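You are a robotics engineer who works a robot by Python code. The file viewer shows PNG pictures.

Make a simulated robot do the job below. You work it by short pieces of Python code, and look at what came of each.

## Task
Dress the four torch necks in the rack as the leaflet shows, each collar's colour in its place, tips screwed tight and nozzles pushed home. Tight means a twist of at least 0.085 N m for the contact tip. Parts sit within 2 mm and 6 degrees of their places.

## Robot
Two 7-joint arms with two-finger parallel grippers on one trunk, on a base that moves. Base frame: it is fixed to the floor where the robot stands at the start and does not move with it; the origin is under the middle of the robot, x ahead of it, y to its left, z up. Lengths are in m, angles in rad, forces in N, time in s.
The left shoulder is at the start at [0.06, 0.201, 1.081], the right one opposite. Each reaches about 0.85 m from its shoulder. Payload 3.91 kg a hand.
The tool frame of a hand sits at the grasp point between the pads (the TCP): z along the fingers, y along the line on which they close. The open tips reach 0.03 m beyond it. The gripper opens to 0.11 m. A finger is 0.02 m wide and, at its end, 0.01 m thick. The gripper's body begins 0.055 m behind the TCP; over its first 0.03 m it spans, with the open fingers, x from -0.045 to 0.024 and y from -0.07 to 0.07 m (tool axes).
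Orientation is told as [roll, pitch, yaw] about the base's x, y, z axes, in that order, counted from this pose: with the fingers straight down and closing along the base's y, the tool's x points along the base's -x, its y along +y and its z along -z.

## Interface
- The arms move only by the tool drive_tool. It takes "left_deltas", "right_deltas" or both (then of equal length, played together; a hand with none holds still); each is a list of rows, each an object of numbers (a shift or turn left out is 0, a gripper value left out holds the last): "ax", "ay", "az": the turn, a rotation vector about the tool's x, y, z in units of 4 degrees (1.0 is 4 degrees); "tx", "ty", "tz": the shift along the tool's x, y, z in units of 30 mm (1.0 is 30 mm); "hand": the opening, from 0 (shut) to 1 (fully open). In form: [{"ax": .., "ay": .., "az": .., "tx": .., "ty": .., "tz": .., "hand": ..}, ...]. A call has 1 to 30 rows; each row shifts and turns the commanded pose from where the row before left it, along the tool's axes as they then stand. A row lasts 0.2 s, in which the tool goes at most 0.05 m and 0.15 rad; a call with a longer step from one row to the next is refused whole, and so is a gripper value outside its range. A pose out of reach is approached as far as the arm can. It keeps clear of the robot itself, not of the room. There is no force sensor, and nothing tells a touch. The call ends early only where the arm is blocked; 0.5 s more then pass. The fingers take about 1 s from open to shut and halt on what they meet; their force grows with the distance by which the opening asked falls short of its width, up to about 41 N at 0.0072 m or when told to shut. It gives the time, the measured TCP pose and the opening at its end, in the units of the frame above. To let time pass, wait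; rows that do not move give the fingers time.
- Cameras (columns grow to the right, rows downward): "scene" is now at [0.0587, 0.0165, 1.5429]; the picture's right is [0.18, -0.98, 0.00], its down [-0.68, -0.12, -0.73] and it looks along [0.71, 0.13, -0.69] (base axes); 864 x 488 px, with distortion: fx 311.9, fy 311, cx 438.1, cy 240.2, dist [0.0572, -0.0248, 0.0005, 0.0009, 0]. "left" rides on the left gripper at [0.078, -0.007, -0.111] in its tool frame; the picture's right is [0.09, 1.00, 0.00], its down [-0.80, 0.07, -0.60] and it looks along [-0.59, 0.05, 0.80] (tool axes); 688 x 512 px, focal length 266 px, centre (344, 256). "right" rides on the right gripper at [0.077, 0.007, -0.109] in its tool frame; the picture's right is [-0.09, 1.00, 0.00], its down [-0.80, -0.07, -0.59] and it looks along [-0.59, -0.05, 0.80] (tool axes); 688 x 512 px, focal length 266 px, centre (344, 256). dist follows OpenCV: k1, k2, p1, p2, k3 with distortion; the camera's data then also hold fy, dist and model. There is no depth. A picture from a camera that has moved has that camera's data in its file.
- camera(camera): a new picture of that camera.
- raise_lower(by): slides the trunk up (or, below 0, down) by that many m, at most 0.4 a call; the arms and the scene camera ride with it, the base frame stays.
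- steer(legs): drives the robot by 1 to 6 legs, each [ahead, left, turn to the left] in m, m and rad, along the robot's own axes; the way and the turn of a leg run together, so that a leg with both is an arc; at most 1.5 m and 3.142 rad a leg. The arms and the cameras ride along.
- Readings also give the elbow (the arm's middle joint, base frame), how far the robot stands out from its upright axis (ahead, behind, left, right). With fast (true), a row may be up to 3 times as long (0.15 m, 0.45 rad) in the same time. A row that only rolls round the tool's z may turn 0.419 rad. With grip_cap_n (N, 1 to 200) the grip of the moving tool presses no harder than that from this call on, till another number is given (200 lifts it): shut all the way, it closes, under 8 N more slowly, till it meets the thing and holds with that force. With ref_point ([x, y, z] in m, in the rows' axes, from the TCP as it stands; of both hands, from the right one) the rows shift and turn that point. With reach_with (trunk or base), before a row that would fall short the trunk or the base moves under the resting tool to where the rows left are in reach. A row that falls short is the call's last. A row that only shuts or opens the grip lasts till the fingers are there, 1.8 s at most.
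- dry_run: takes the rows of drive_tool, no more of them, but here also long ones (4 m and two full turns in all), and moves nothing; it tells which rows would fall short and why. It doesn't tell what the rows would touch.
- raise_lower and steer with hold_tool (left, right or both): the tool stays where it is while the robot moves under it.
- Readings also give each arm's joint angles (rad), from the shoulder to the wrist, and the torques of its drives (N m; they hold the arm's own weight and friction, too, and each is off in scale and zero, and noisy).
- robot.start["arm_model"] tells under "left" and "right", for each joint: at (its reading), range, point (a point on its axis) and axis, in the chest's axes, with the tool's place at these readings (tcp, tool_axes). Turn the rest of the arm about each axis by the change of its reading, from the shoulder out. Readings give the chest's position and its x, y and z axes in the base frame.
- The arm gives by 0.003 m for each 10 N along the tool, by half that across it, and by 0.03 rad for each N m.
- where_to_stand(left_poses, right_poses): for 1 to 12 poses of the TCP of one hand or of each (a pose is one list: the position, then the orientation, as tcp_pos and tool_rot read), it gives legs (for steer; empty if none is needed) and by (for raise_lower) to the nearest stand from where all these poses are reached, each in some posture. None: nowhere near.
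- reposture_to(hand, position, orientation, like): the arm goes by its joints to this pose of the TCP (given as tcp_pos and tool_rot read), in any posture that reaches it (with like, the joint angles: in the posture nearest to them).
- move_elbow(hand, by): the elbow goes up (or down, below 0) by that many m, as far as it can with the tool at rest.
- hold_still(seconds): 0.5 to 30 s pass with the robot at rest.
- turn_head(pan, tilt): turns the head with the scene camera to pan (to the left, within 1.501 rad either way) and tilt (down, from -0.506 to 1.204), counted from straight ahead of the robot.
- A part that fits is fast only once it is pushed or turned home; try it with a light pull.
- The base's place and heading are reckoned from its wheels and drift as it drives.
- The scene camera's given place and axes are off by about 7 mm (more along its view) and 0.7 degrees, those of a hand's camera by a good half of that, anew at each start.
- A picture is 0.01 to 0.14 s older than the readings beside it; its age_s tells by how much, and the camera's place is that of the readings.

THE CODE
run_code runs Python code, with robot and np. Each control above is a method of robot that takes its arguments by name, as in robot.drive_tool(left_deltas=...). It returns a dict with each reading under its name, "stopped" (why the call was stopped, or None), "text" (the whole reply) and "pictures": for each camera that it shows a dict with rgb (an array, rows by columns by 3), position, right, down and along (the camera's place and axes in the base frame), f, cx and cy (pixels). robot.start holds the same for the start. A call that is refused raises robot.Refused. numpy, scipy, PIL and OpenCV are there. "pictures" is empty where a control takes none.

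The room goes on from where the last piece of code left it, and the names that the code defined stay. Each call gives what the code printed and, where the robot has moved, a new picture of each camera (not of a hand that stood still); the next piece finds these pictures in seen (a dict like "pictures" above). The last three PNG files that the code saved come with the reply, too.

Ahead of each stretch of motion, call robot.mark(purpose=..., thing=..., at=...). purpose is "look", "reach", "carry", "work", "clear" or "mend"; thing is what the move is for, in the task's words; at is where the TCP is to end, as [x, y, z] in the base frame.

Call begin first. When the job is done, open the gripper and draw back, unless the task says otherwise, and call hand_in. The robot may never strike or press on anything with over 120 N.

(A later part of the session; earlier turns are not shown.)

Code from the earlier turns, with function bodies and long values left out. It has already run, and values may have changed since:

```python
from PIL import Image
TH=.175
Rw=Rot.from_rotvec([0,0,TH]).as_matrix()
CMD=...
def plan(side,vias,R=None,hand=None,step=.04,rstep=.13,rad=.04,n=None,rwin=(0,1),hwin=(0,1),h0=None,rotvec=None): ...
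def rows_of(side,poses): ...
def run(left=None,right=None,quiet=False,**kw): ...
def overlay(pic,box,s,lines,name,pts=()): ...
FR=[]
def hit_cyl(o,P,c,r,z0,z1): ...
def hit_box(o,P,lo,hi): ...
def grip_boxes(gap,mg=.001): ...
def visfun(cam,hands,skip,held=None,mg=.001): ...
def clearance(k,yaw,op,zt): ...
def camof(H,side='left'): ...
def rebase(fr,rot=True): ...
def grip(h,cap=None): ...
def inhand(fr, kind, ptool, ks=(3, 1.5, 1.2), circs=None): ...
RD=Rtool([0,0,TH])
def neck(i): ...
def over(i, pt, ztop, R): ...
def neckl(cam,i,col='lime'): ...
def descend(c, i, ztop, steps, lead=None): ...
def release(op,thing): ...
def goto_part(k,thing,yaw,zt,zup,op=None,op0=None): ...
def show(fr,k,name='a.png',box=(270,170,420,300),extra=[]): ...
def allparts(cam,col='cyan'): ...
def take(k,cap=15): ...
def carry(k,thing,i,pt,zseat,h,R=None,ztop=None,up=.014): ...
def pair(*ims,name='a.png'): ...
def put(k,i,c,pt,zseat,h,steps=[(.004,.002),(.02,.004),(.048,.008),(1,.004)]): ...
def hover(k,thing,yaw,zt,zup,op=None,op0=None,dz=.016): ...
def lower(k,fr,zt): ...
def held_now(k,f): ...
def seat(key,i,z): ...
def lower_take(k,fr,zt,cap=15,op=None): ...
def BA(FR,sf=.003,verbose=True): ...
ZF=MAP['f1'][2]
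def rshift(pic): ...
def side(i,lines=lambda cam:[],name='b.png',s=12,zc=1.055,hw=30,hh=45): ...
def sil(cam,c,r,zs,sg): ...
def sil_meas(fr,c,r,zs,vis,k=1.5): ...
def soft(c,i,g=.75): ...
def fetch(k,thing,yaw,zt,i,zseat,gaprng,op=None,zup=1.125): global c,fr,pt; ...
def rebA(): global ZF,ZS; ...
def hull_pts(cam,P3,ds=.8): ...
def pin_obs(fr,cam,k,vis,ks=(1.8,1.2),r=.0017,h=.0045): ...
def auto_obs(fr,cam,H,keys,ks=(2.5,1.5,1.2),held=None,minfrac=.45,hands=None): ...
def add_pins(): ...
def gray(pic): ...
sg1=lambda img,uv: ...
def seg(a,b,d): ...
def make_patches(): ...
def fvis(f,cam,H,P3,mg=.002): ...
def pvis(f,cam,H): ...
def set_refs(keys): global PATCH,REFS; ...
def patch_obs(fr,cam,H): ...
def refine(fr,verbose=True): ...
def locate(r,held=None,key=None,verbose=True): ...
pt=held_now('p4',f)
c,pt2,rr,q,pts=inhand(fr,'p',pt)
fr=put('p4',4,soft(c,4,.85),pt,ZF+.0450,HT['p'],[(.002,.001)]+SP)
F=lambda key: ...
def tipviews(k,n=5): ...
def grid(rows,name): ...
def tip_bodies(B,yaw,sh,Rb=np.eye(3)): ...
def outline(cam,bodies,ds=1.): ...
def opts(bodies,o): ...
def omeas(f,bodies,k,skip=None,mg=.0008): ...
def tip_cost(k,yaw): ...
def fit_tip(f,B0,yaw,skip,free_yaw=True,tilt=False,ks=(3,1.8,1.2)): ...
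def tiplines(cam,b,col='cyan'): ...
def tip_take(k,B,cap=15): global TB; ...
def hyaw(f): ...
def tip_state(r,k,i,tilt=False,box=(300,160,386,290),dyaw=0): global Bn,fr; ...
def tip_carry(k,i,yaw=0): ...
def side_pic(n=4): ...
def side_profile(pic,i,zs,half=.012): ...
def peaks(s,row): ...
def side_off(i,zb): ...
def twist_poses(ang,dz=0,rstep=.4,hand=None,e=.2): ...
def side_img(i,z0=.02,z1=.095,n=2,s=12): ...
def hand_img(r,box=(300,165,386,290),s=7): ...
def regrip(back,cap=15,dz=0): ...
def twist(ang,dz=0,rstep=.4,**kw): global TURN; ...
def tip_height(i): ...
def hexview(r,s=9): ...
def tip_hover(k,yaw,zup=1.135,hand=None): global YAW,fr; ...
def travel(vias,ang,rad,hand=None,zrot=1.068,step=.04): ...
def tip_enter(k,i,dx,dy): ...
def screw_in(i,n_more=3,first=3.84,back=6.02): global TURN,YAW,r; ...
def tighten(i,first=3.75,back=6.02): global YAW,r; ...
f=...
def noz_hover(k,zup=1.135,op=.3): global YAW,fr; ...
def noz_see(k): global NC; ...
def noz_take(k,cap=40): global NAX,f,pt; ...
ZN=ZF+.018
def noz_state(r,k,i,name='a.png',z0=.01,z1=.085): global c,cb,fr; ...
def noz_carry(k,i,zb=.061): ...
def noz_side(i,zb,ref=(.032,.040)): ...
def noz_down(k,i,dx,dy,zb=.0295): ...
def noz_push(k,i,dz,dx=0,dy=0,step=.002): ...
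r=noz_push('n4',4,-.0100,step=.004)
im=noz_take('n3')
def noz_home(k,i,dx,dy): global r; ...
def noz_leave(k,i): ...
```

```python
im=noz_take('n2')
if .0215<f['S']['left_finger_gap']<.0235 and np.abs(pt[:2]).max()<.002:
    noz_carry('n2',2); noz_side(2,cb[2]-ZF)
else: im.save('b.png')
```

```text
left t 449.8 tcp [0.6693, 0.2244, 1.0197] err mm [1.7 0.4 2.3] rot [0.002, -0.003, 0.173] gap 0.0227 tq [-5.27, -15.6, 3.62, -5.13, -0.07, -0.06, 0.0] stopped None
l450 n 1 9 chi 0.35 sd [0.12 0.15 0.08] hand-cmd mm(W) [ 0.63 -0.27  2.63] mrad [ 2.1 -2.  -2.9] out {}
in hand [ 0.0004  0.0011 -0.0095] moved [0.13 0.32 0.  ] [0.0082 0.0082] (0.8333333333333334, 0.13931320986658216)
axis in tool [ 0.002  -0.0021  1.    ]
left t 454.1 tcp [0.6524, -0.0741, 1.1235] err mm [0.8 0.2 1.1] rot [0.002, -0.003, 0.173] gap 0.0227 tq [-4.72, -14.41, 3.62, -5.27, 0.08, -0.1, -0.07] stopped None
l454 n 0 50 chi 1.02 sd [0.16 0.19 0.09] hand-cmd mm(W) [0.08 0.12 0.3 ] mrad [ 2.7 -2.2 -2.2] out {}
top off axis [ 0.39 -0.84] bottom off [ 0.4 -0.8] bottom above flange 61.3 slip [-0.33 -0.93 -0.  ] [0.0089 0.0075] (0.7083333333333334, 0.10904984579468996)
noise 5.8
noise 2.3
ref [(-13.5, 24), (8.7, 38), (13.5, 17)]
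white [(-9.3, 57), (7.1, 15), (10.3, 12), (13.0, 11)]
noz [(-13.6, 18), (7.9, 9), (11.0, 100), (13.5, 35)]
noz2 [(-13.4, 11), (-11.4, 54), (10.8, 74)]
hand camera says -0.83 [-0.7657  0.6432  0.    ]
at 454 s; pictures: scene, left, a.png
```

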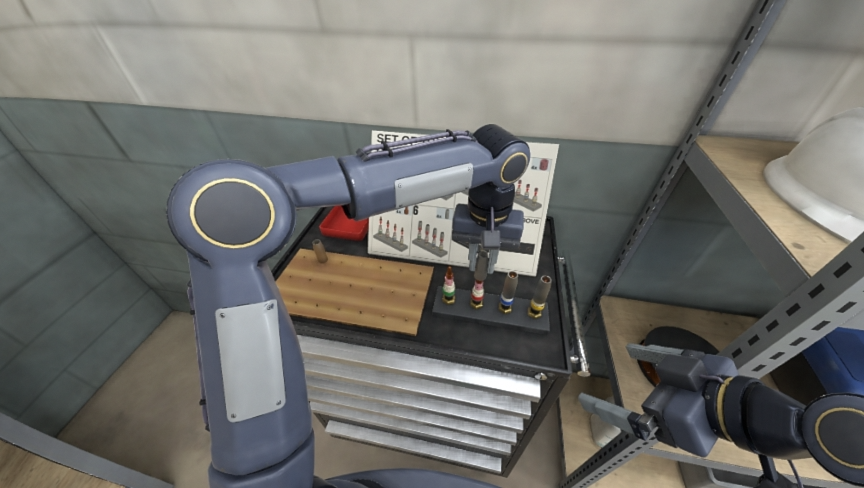

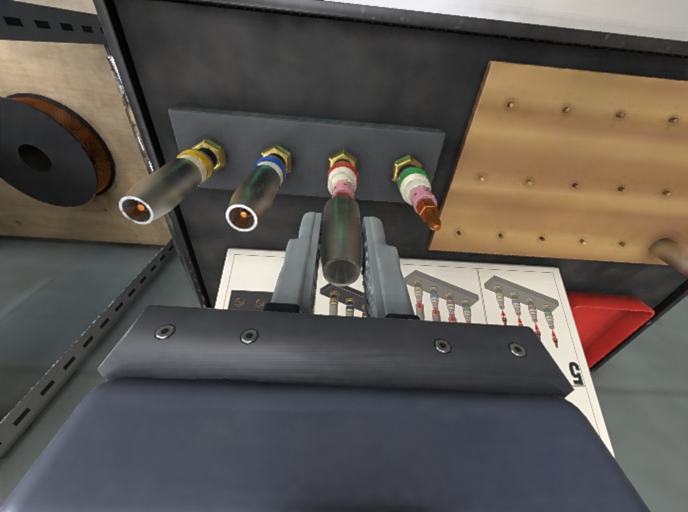

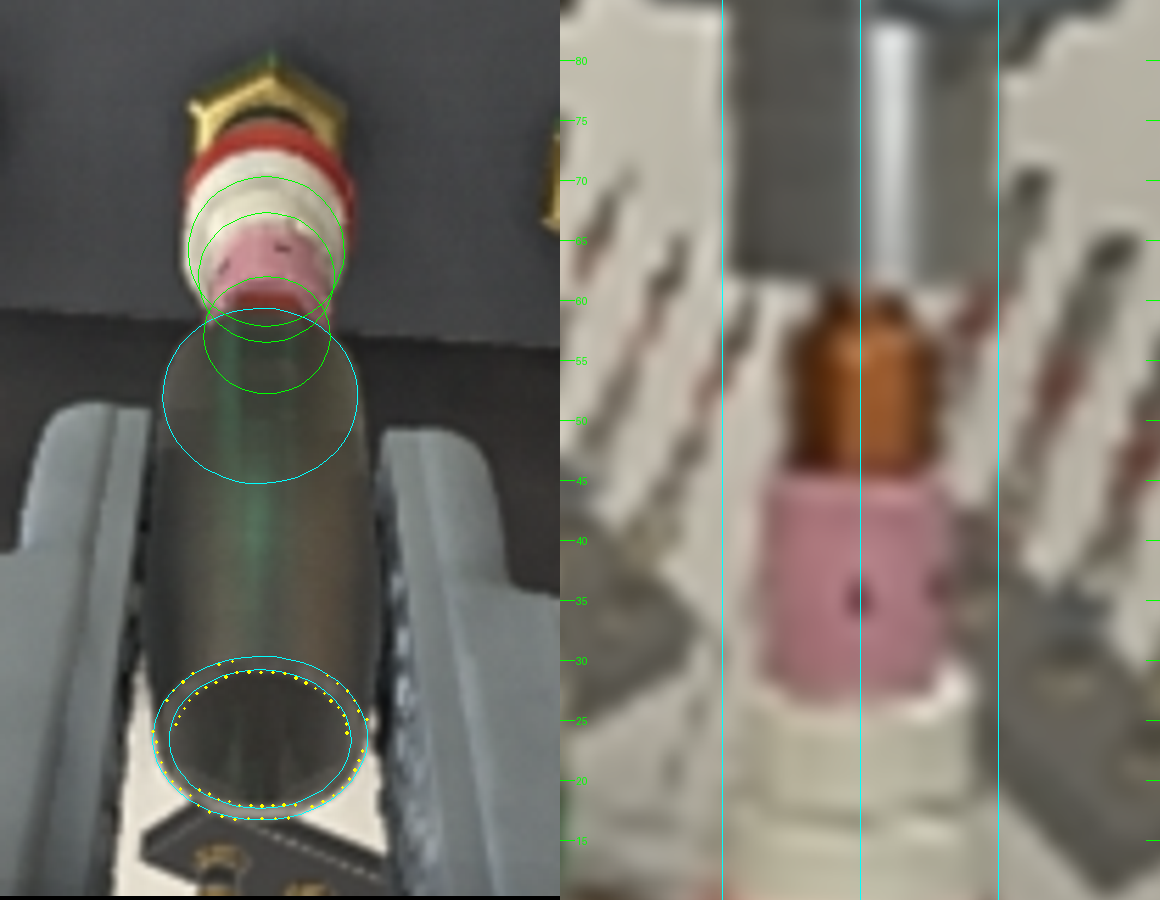

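```python
pt=(c-fr['H'][0])@fr['H'][1]
noz_home('n2',2,-.25,.75)
```

```text
left t 456.9 tcp [0.6521, -0.0742, 1.0842] err mm [ 0.9 -0.6  5.8] rot [0.0, -0.007, 0.175] gap 0.0227 tq [-3.82, -9.49, 2.0, -2.66, 0.04, -0.09, -0.01] stopped None
left t 457.9 tcp [0.6512, -0.0732, 1.0797] err mm [-0.   0.4  9.1] rot [-0.001, -0.007, 0.175] gap 0.0227 tq [-2.41, -5.86, 0.68, -0.92, -0.04, -0.12, 0.02] stopped None
l458 n 0 54 chi 1.11 sd [0.13 0.11 0.07] hand-cmd mm(W) [0.02 0.13 8.59] mrad [ 0.5 -5.8 -0.8] out {}
top off axis [ 0.08 -0.06] bottom off [ 0.32 -0.16] bottom above flange 17.79 slip [-0.04  0.01  0.  ] [0.0089 0.0074] (0.8333333333333334, 0.1019334799513369)
noise 2.0
at 458 s; pictures: scene, left, a.png
```

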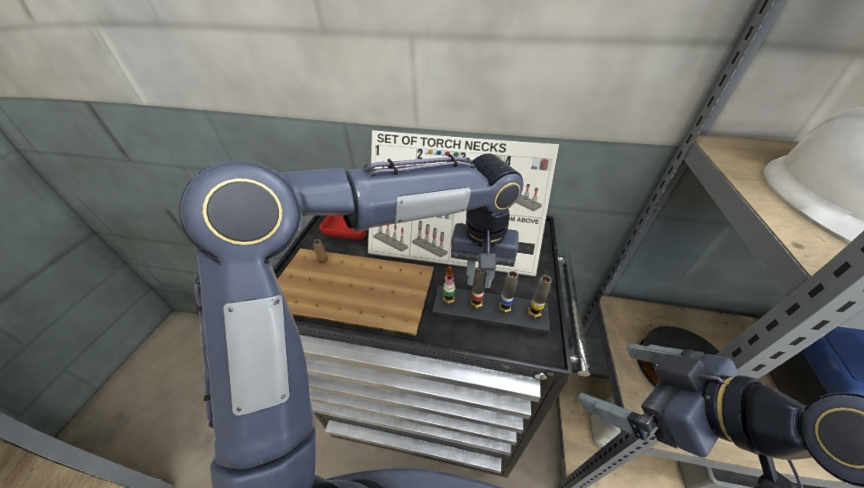

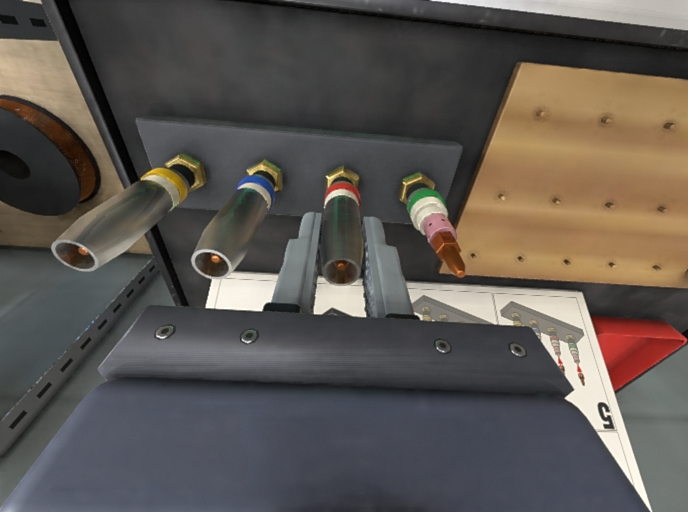

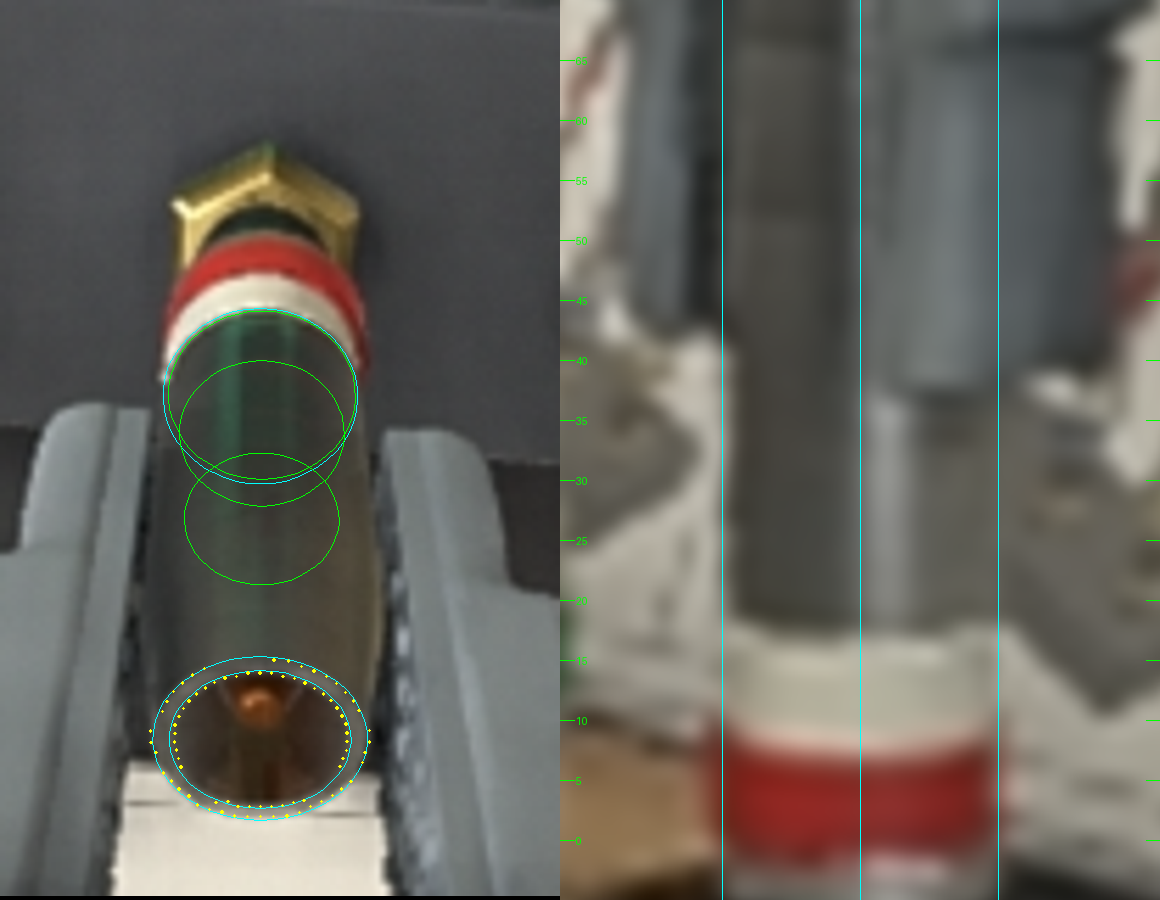

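```python
if noz_leave('n2',2):
    noz_hover('n1',zup=1.145)
    pair(Image.open('a.png').copy(),side_img(2,-.005,.09,n=2,s=9),side_img(1,-.005,.09,n=2,s=9))
```

```text
left t 458.8 tcp [0.6513, -0.0731, 1.0797] err mm [ 0.1  0.5 -0.6] rot [0.001, -0.005, 0.174] gap 0.0227 tq [-4.58, -16.35, 3.5, -5.73, -0.34, 0.67, -0.06] stopped None
l459 n 0 57 chi 1.14 sd [0.12 0.1  0.07] hand-cmd mm(W) [ 0.25  0.25 -1.19] mrad [-0.4 -1.  -1.1] out {}
top off axis [0.35 0.07] bottom off [ 0.3  -0.09] bottom above flange 17.7 slip [-0.04 -0.    0.  ] [0.0089 0.0074] (0.8541666666666666, 0.08453722241572476)
noise 4.5
left t 464.1 tcp [0.6505, 0.3234, 1.0667] err mm [0.6 0.4 1.1] rot [0.001, -0.003, 0.176] gap 0.0336 tq [-5.05, -16.47, 3.15, -5.07, -0.02, 0.01, -0.01] stopped None
l464 n 1 7 chi 0.57 sd [0.2  0.18 0.22] hand-cmd mm(W) [0.59 0.87 2.43] mrad [-0.7 -1.  -1.6] out {'n1': [0.3, 0.5]}
nozzle off map [-0.33 -0.23  0.  ] [0.0091 0.0091] (0.9583333333333334, 0.07072511875656155) in tool [ 0.001  -0.0011  0.0384]
noise 1.4
noise 2.8
at 464 s; pictures: scene, left, a.png
```

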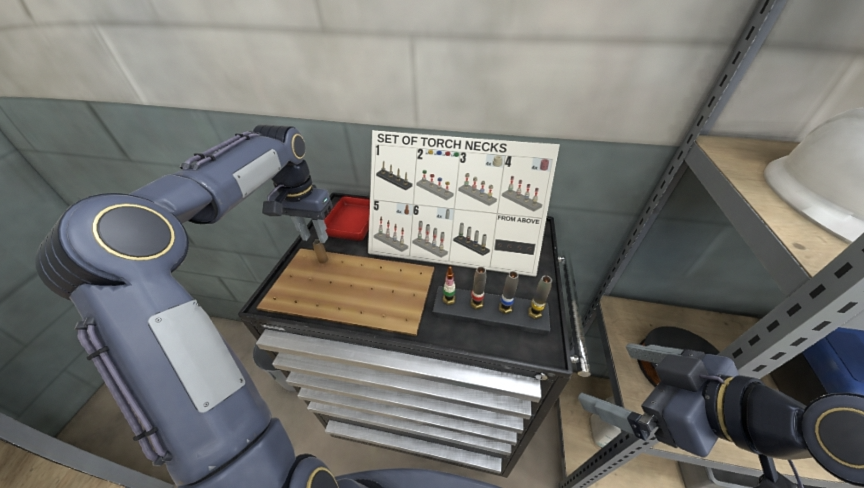

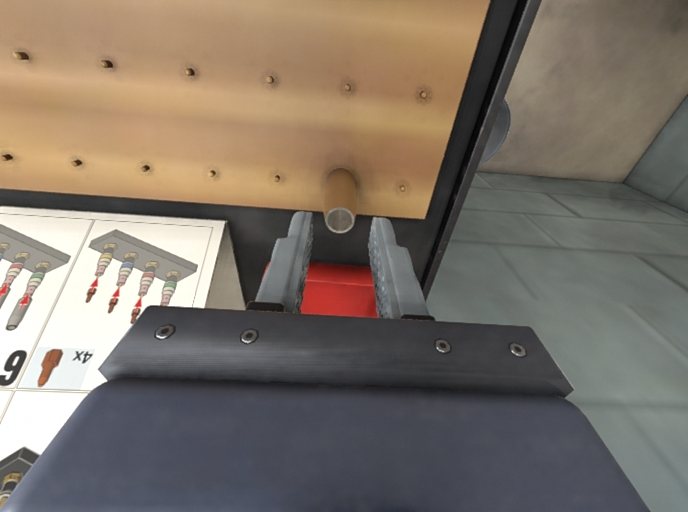

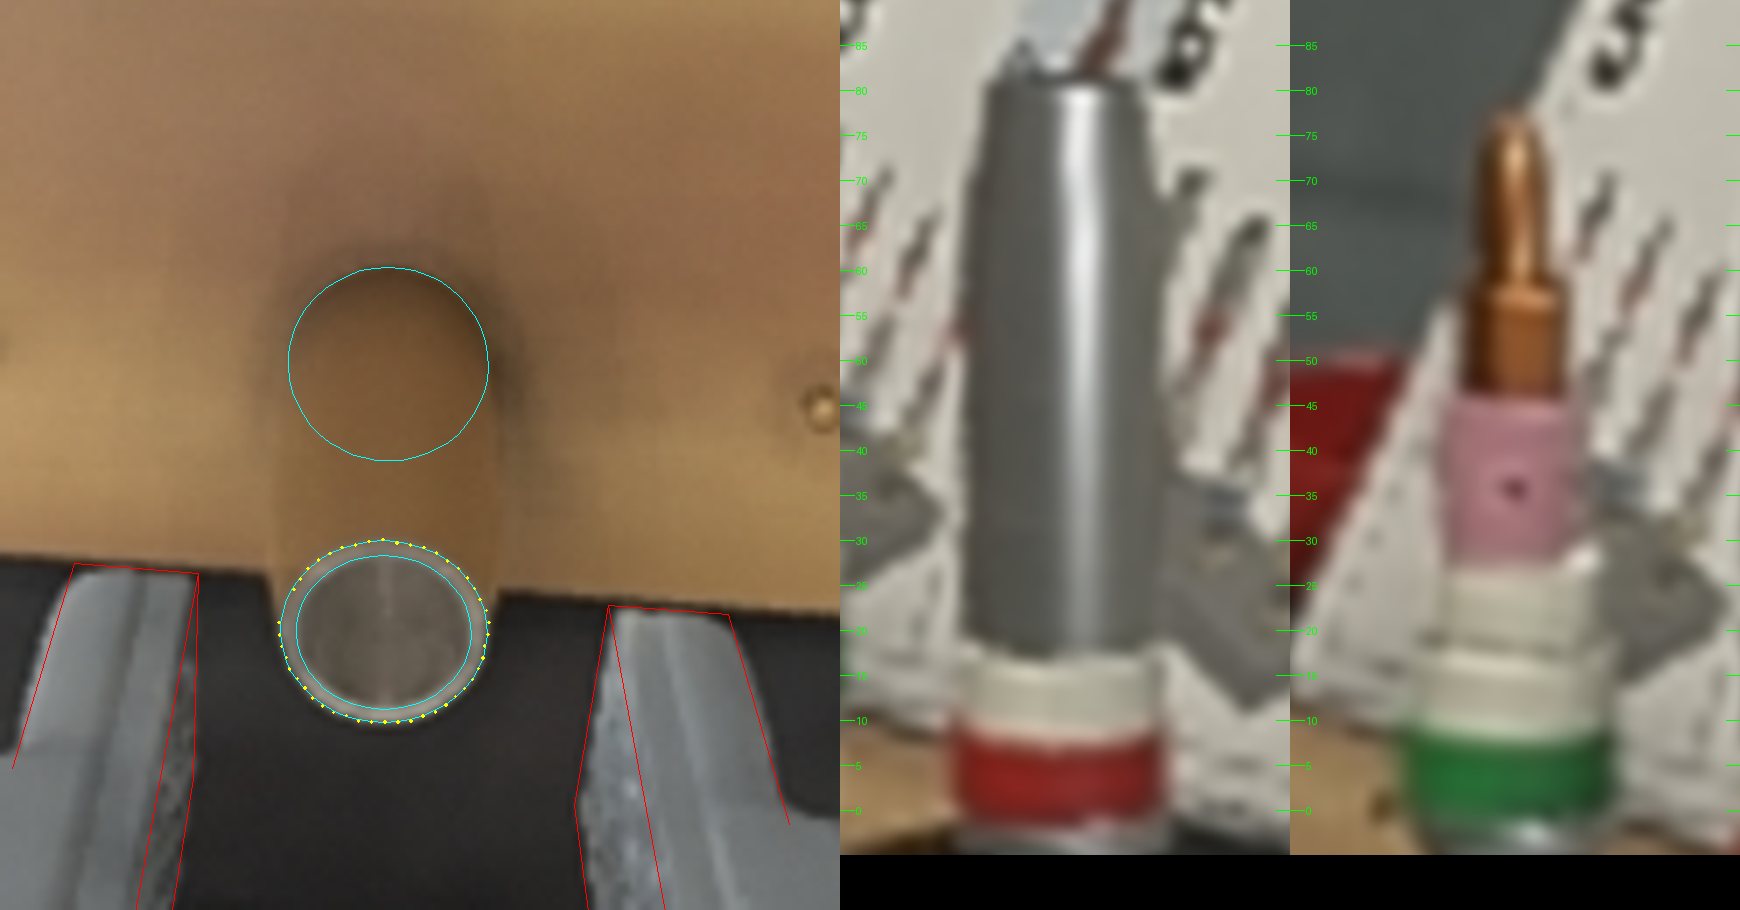

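```python
ims=[]
for j in (80,81,82):
    F=FR[j]; out=[]
    for i in (1,2,3):
        best=None
        for y0 in np.arange(0,np.pi/3,np.pi/18):
            try: B_,y,tl,q,uv,b=fit_tip(F,np.r_[neck(i)[:2],ZF+.0455],TH+y0,'T%d'%i)
            except Exception as e: continue
            out.append((i,round(np.degrees(y-TH)%60),q))
    print(F['key'],out)
overlay(FR[82]['pic'],(390,170,688,300),6,[],'a.png')
```

```text
l420 [(1, 44, (111, 0.2)), (1, 27, (105, 0.18)), (1, 27, (107, 0.19)), (1, 42, (111, 0.21)), (1, 42, (111, 0.21)), (1, 45, (112, 0.2)), (2, 23, (78, 0.19)), (2, 27, (88, 0.19)), (2, 30, (92, 0.19)), (2, 31, (94, 0.2)), (2, 31, (94, 0.2)), (2, 33, (93, 0.21)), (3, 48, (68, 0.26)), (3, 33, (77, 0.2)), (3, 34, (79, 0.2)), (3, 34, (77, 0.2)), (3, 34, (78, 0.19)), (3, 43, (75, 0.28))]
l422 [(1, 56, (124, 0.18)), (1, 28, (126, 0.23)), (1, 29, (123, 0.19)), (1, 31, (129, 0.2)), (1, 31, (128, 0.19)), (1, 35, (131, 0.2)), (2, 26, (111, 0.24)), (2, 30, (115, 0.22)), (2, 29, (115, 0.22)), (2, 29, (115, 0.22)), (2, 29, (115, 0.22)), (2, 29, (118, 0.25)), (3, 46, (82, 0.25)), (3, 14, (79, 0.34)), (3, 33, (100, 0.2)), (3, 34, (102, 0.19)), (3, 36, (100, 0.18)), (3, 43, (88, 0.25))]
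l423 [(1, 53, (118, 0.15)), (1, 25, (123, 0.17)), (1, 28, (123, 0.19)), (1, 29, (124, 0.2)), (1, 29, (124, 0.2)), (1, 42, (125, 0.23)), (2, 25, (118, 0.22)), (2, 29, (121, 0.21)), (2, 31, (126, 0.22)), (2, 31, (123, 0.22)), (2, 31, (123, 0.22)), (2, 31, (124, 0.23)), (3, 46, (88, 0.23)), (3, 58, (69, 0.22)), (3, 34, (106, 0.19)), (3, 35, (106, 0.19)), (3, 35, (105, 0.18)), (3, 43, (93, 0.28))]
at 464 s; pictures: a.png
```

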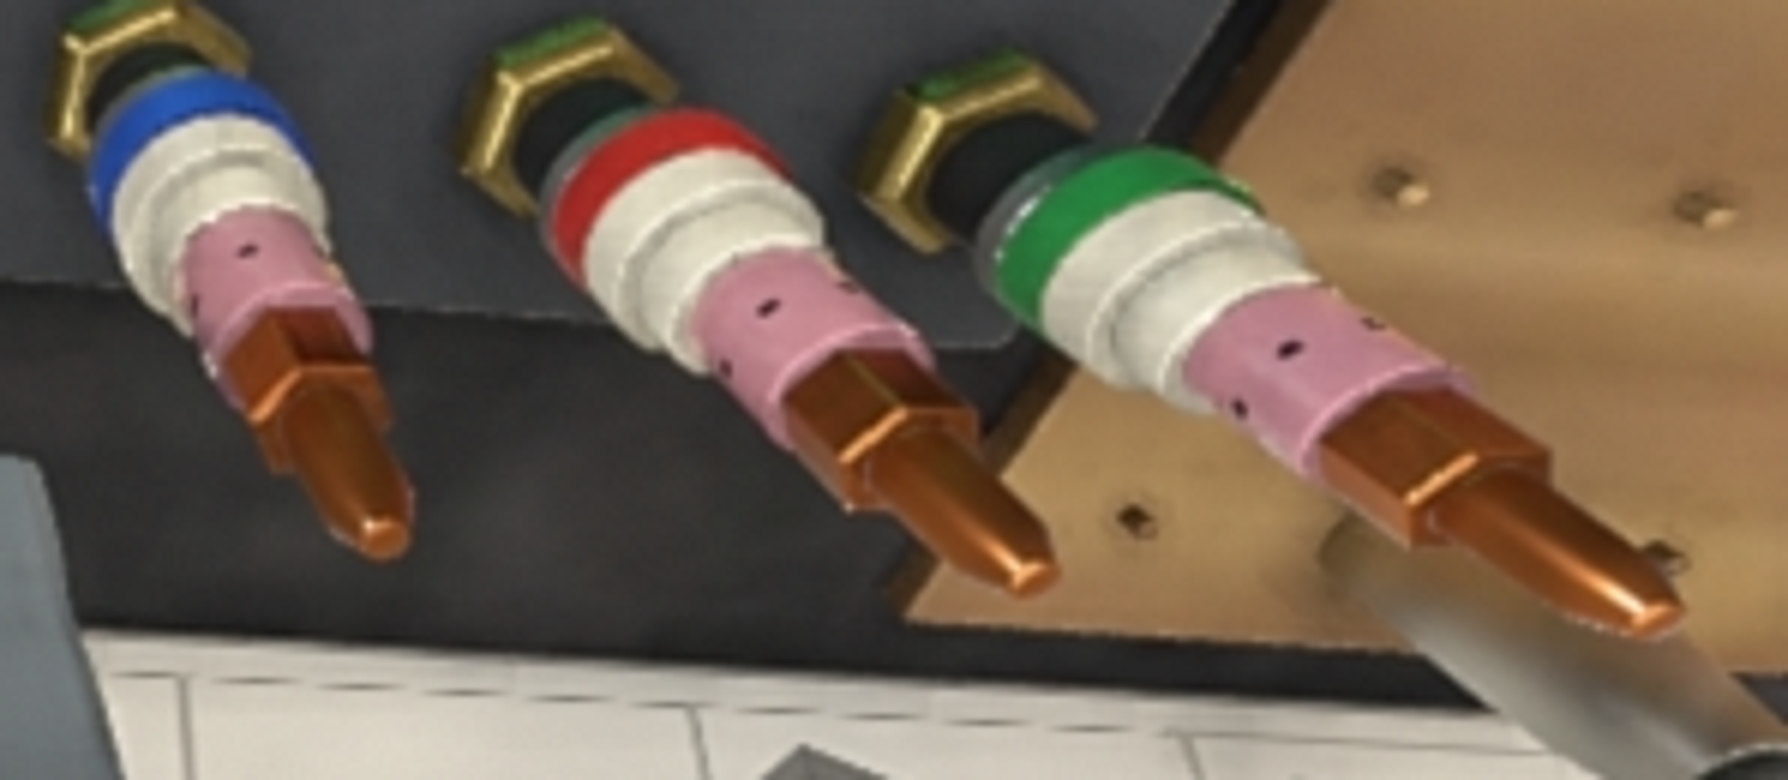

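```python
im=noz_take('n1')
if .0215<f['S']['left_finger_gap']<.0235 and np.abs(pt[:2]).max()<.002:
    pt[1]=.00015   # the shut fingers centre it
    noz_carry('n1',1); noz_side(1,cb[2]-ZF)
else: im.save('b.png')
```

```text
left t 466.9 tcp [0.65, 0.3222, 1.0165] err mm [0.8 0.5 1.4] rot [0.0, 0.001, 0.173] gap 0.0229 tq [-5.21, -16.95, 3.58, -5.33, 0.01, -0.02, -0.05] stopped None
l467 n 0 9 chi 0.38 sd [0.14 0.14 0.17] hand-cmd mm(W) [0.65 0.55 1.59] mrad [ 0.4  1.1 -2. ] out {}
in hand [-0.0002  0.0001 -0.0128] moved [ 0.31 -0.17  0.  ] [0.009 0.009] (0.9375, 0.09112303779028322)
axis in tool [-0.0011 -0.0004  1.    ]
left t 471.3 tcp [0.64, -0.0138, 1.1201] err mm [-0.1  0.7  1. ] rot [0.0, 0.001, 0.173] gap 0.0229 tq [-4.81, -13.25, 3.74, -5.91, 0.02, 0.1, -0.02] stopped None
l471 n 0 55 chi 1.15 sd [0.17 0.13 0.1 ] hand-cmd mm(W) [-0.16 -0.11  0.58] mrad [ 0.1  0.4 -1. ] out {}
top off axis [-0.4  -0.14] bottom off [-0.36 -0.16] bottom above flange 61.58 slip [ 0.25 -0.02  0.  ] [0.0089 0.0089] (0.8125, 0.07206064574350854)
noise 1.4
noise 1.1
ref [(-13.5, 15), (8.9, 44)]
white [(-9.2, 37), (7.5, 9)]
noz [(-13.5, 8), (-11.0, 60), (10.9, 14), (13.0, 16)]
noz2 [(-10.6, 52), (12.3, 13)]
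hand camera says 0.21 [-0.817   0.5766  0.    ]
at 471 s; pictures: scene, left, a.png
```

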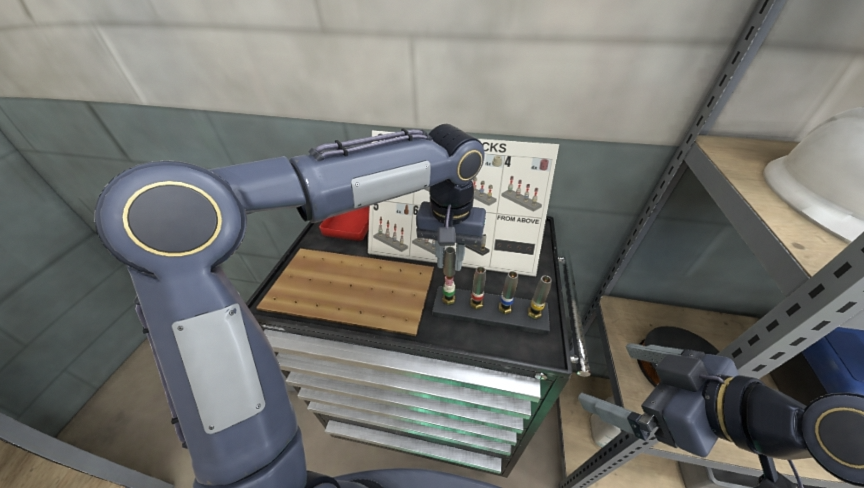

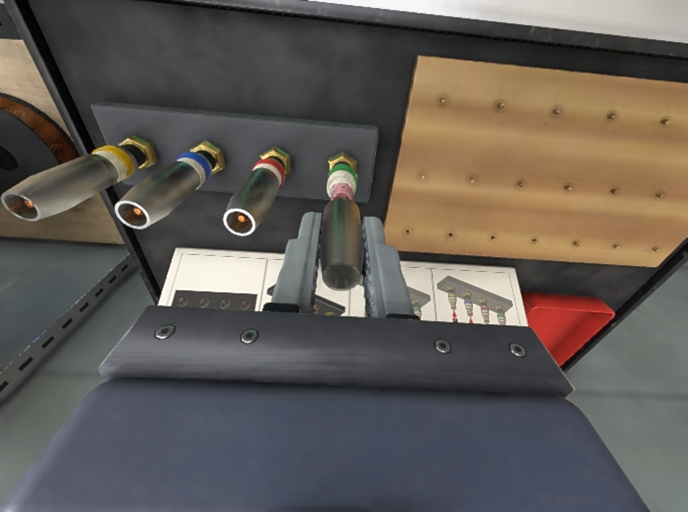

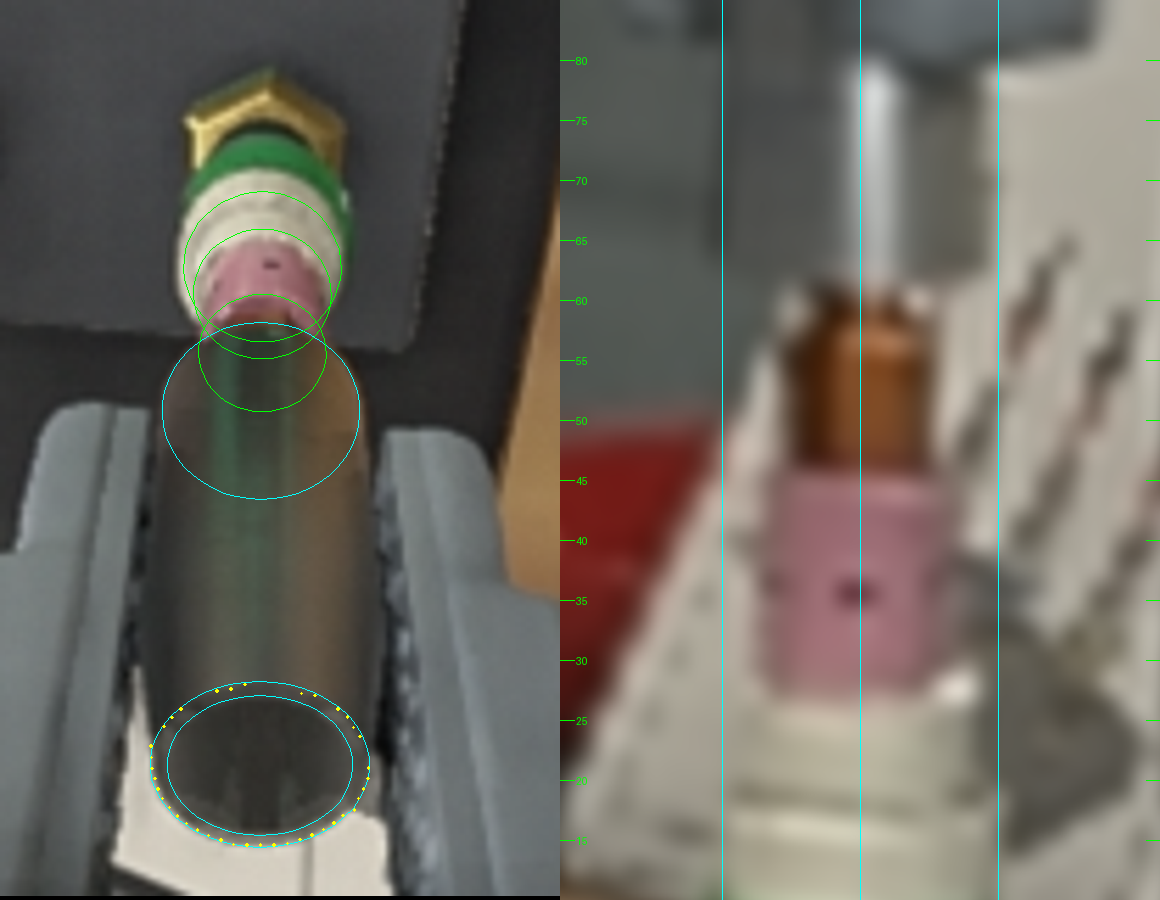

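```python
pt=(c-fr['H'][0])@fr['H'][1]
noz_home('n1',1,.45,.1)
```

```text
left t 474.1 tcp [0.6408, -0.0133, 1.0808] err mm [0.3 1.  5.7] rot [0.0, -0.005, 0.173] gap 0.0229 tq [-3.42, -9.03, 1.74, -2.31, 0.02, -0.09, 0.0] stopped None
left t 475.2 tcp [0.641, -0.0145, 1.0755] err mm [ 0.5 -0.2  8.2] rot [0.0, -0.005, 0.173] gap 0.0229 tq [-2.95, -5.26, 0.51, -0.81, 0.11, -0.37, 0.01] stopped None
l475 n 0 64 chi 1.09 sd [0.16 0.09 0.08] hand-cmd mm(W) [ 0.48 -0.06  8.76] mrad [-1.1 -1.7 -0.9] out {}
top off axis [0.76 0.03] bottom off [ 0.93 -0.06] bottom above flange 17.96 slip [-0.1  0.   0. ] [0.0089 0.0074] (0.7395833333333334, 0.117319874346935)
noise 1.9
at 475 s; pictures: scene, left, a.png
```

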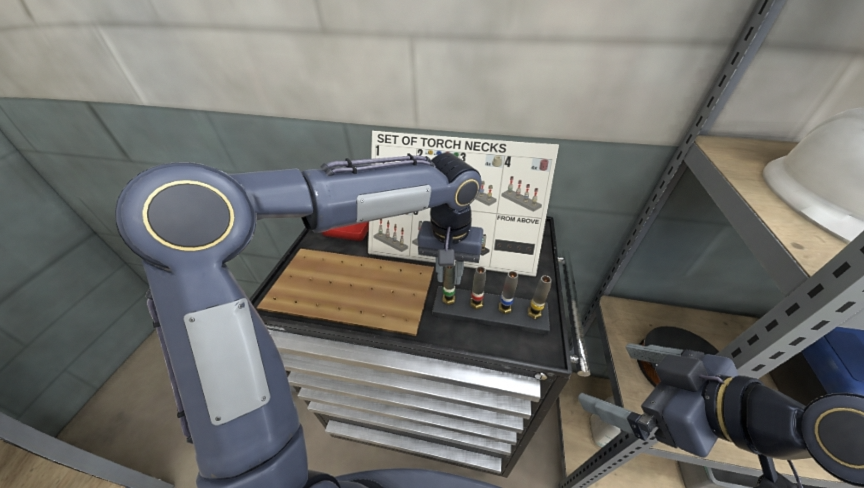

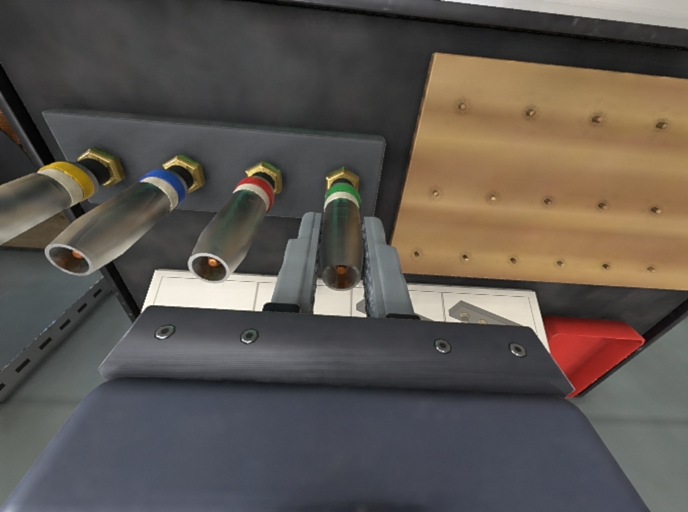

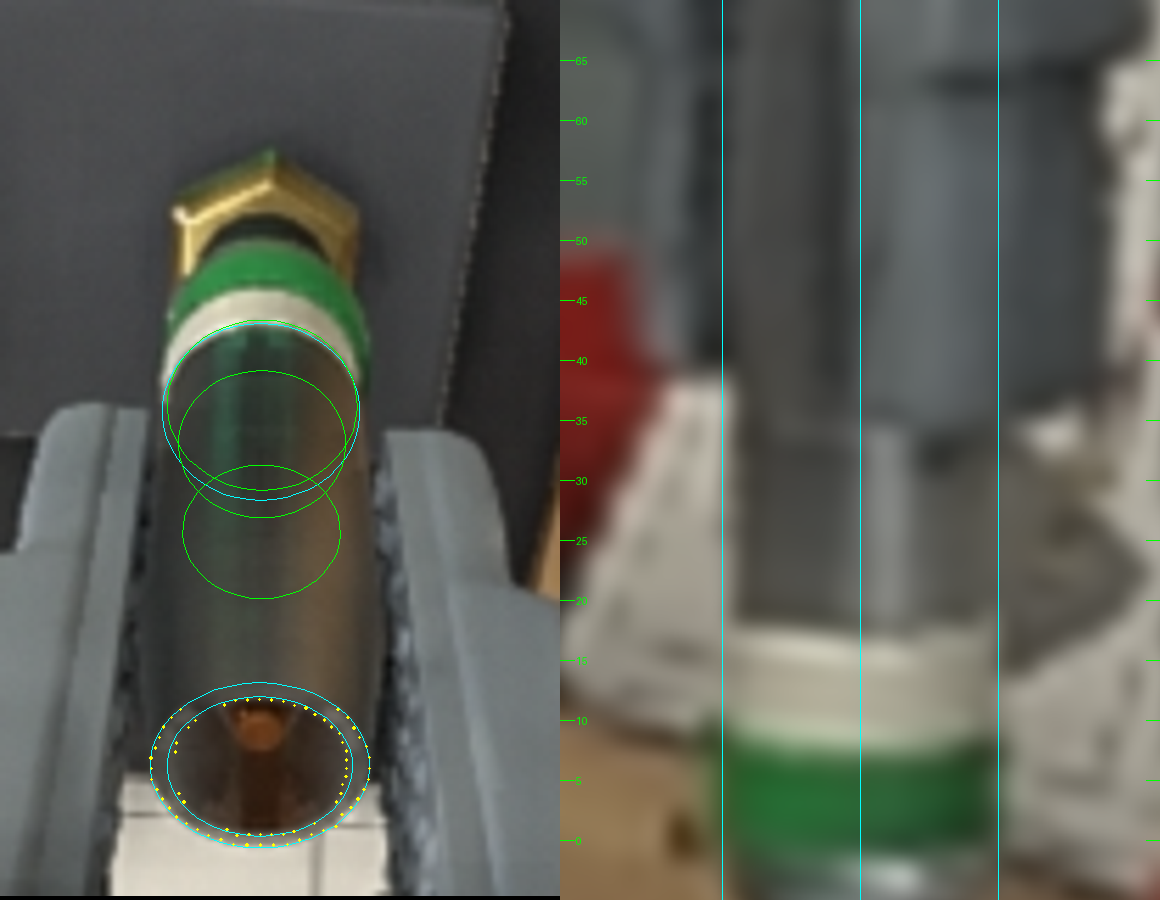

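```python
if noz_leave('n1',1):
    p=CMD['left'][0]; e=Rw@np.array([.53,.02,1.19])
    robot.mark(purpose='clear',thing='nozzle',at=[float(v) for v in e])
    ps=plan('left',[[p[0],p[1],1.165],e],rad=.028,step=.035,hand=1.,h0=.3,hwin=(.4,.95))
    t=robot.dry_run(left_deltas=rows_of('left',ps))['text']
    if 'every row' in t:
        r=run(left=ps)
        pair(*[side_img(i,-.005,.09,n=3,s=9) for i in (1,2,3,4)])
        sc=robot.camera(camera='scene')['pictures']['scene']; overlay(sc,(360,120,570,340),5,[],'b.png')
    else: print(t)
```

```text
left t 476.1 tcp [0.6411, -0.0144, 1.0755] err mm [ 0.6 -0.1 -1.6] rot [0.001, -0.001, 0.173] gap 0.0229 tq [-4.99, -15.69, 4.21, -6.52, -0.23, 0.11, -0.01] stopped None
l476 n 0 63 chi 0.92 sd [0.13 0.08 0.07] hand-cmd mm(W) [ 0.55 -0.15 -1.03] mrad [-0.3  2.  -1. ] out {}
top off axis [ 0.87 -0.09] bottom off [ 0.82 -0.13] bottom above flange 18.03 slip [-0.1  -0.02 -0.  ] [0.0089 0.0074] (0.7916666666666666, 0.12951546570643063)
noise 1.8
left t 480.3 tcp [0.5186, 0.1119, 1.1902] err mm [ 0.2 -0.1  0.2] rot [0.004, -0.005, 0.171] gap 0.1099 tq [-2.49, -6.42, 2.05, -6.27, -0.07, 0.02, 0.02] stopped None
noise 2.9
noise 3.5
noise 3.7
noise 1.7
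at 480 s; pictures: scene, left, a.png, b.png
```

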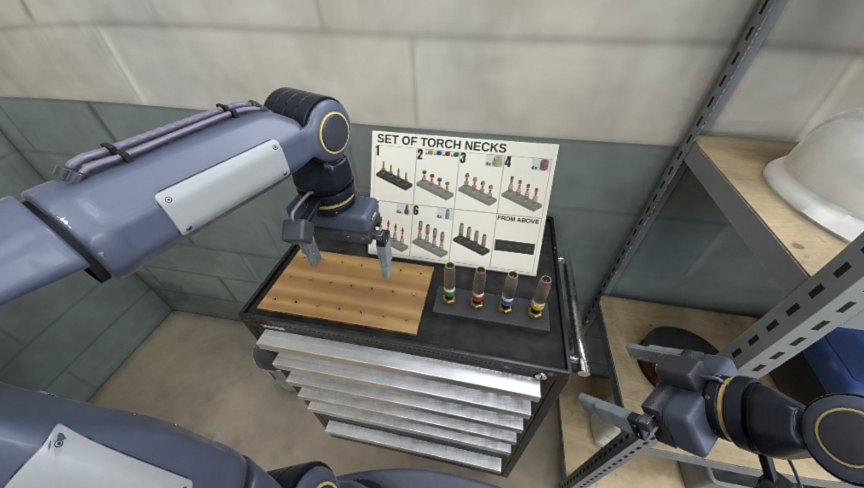

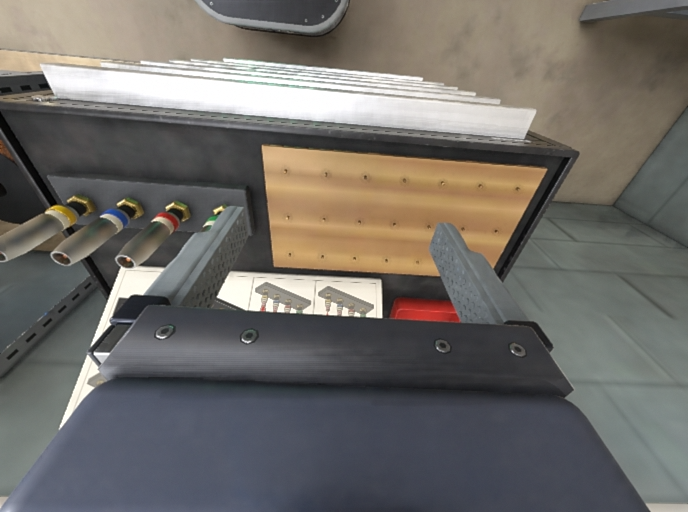

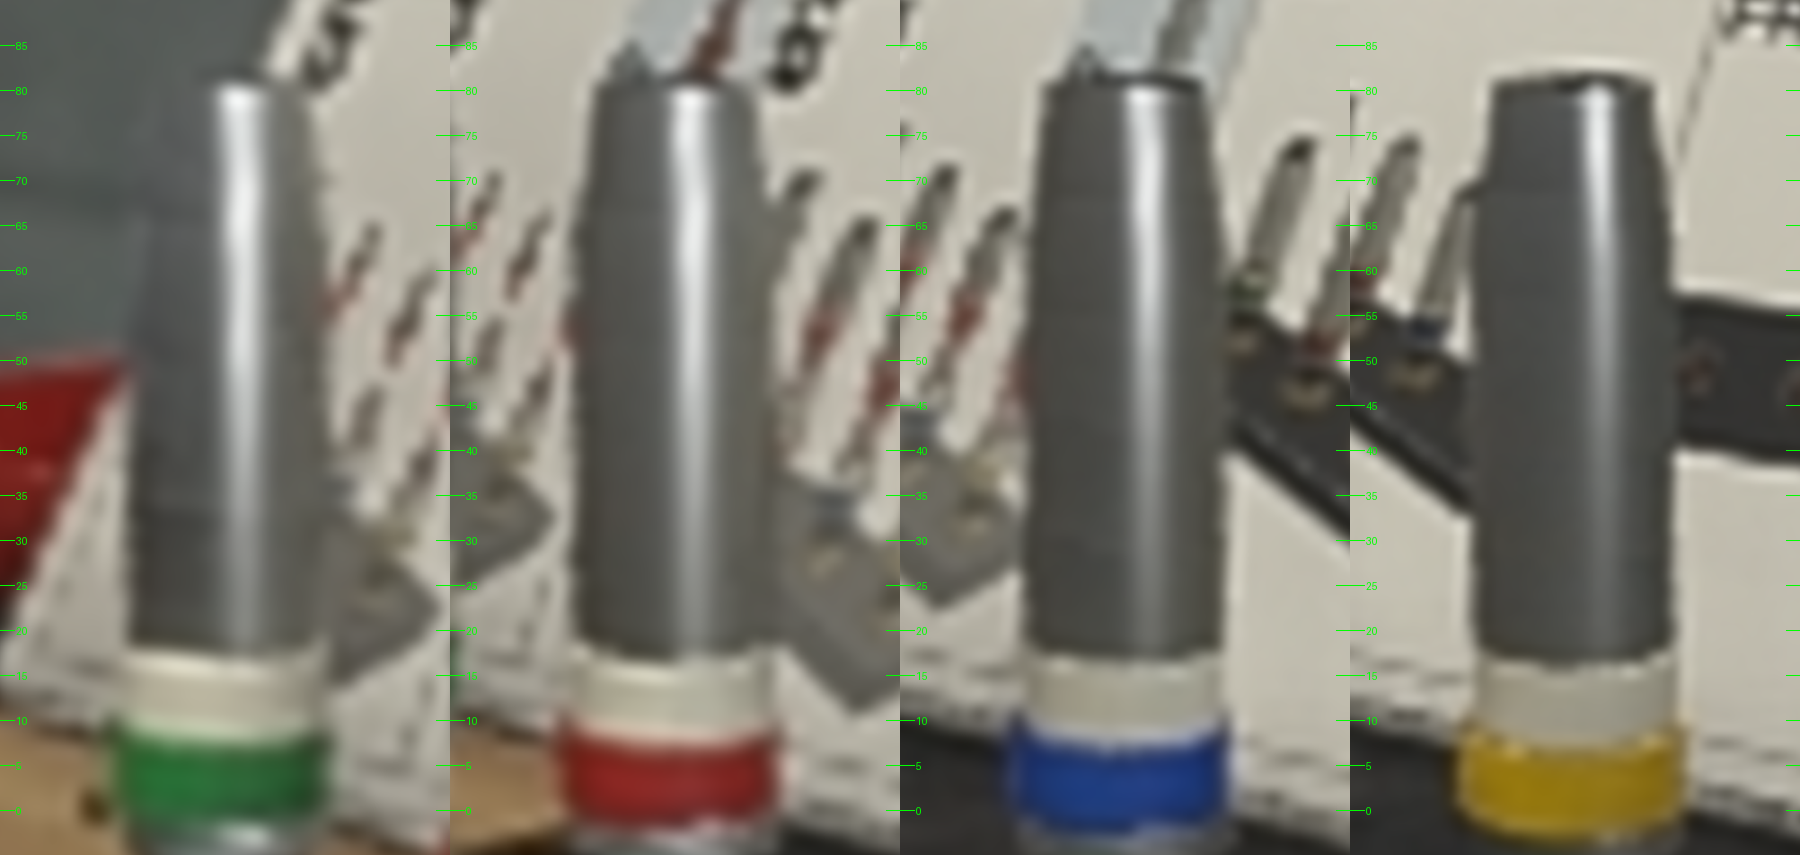

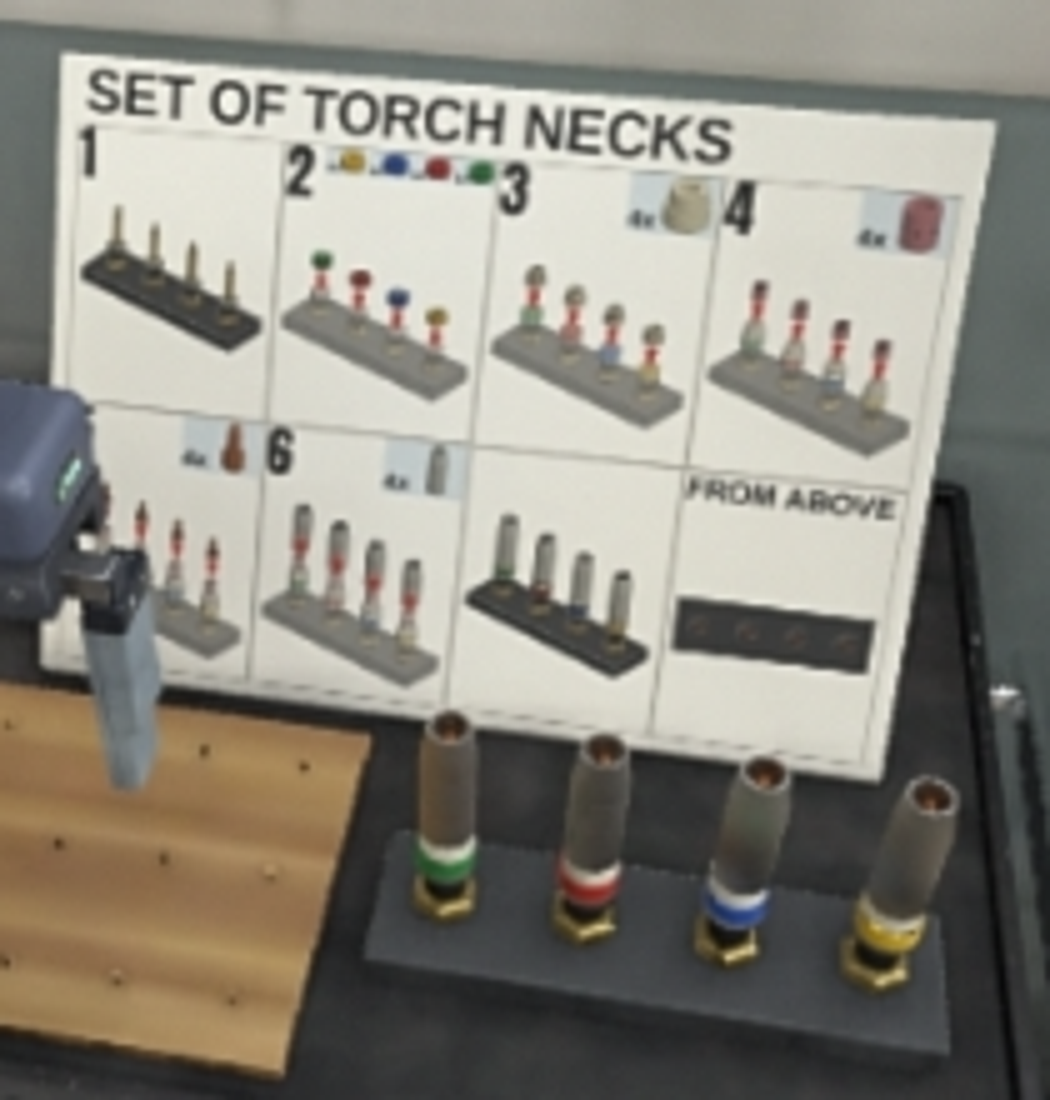

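Request:
hand_in()

```text
Handed in.
```

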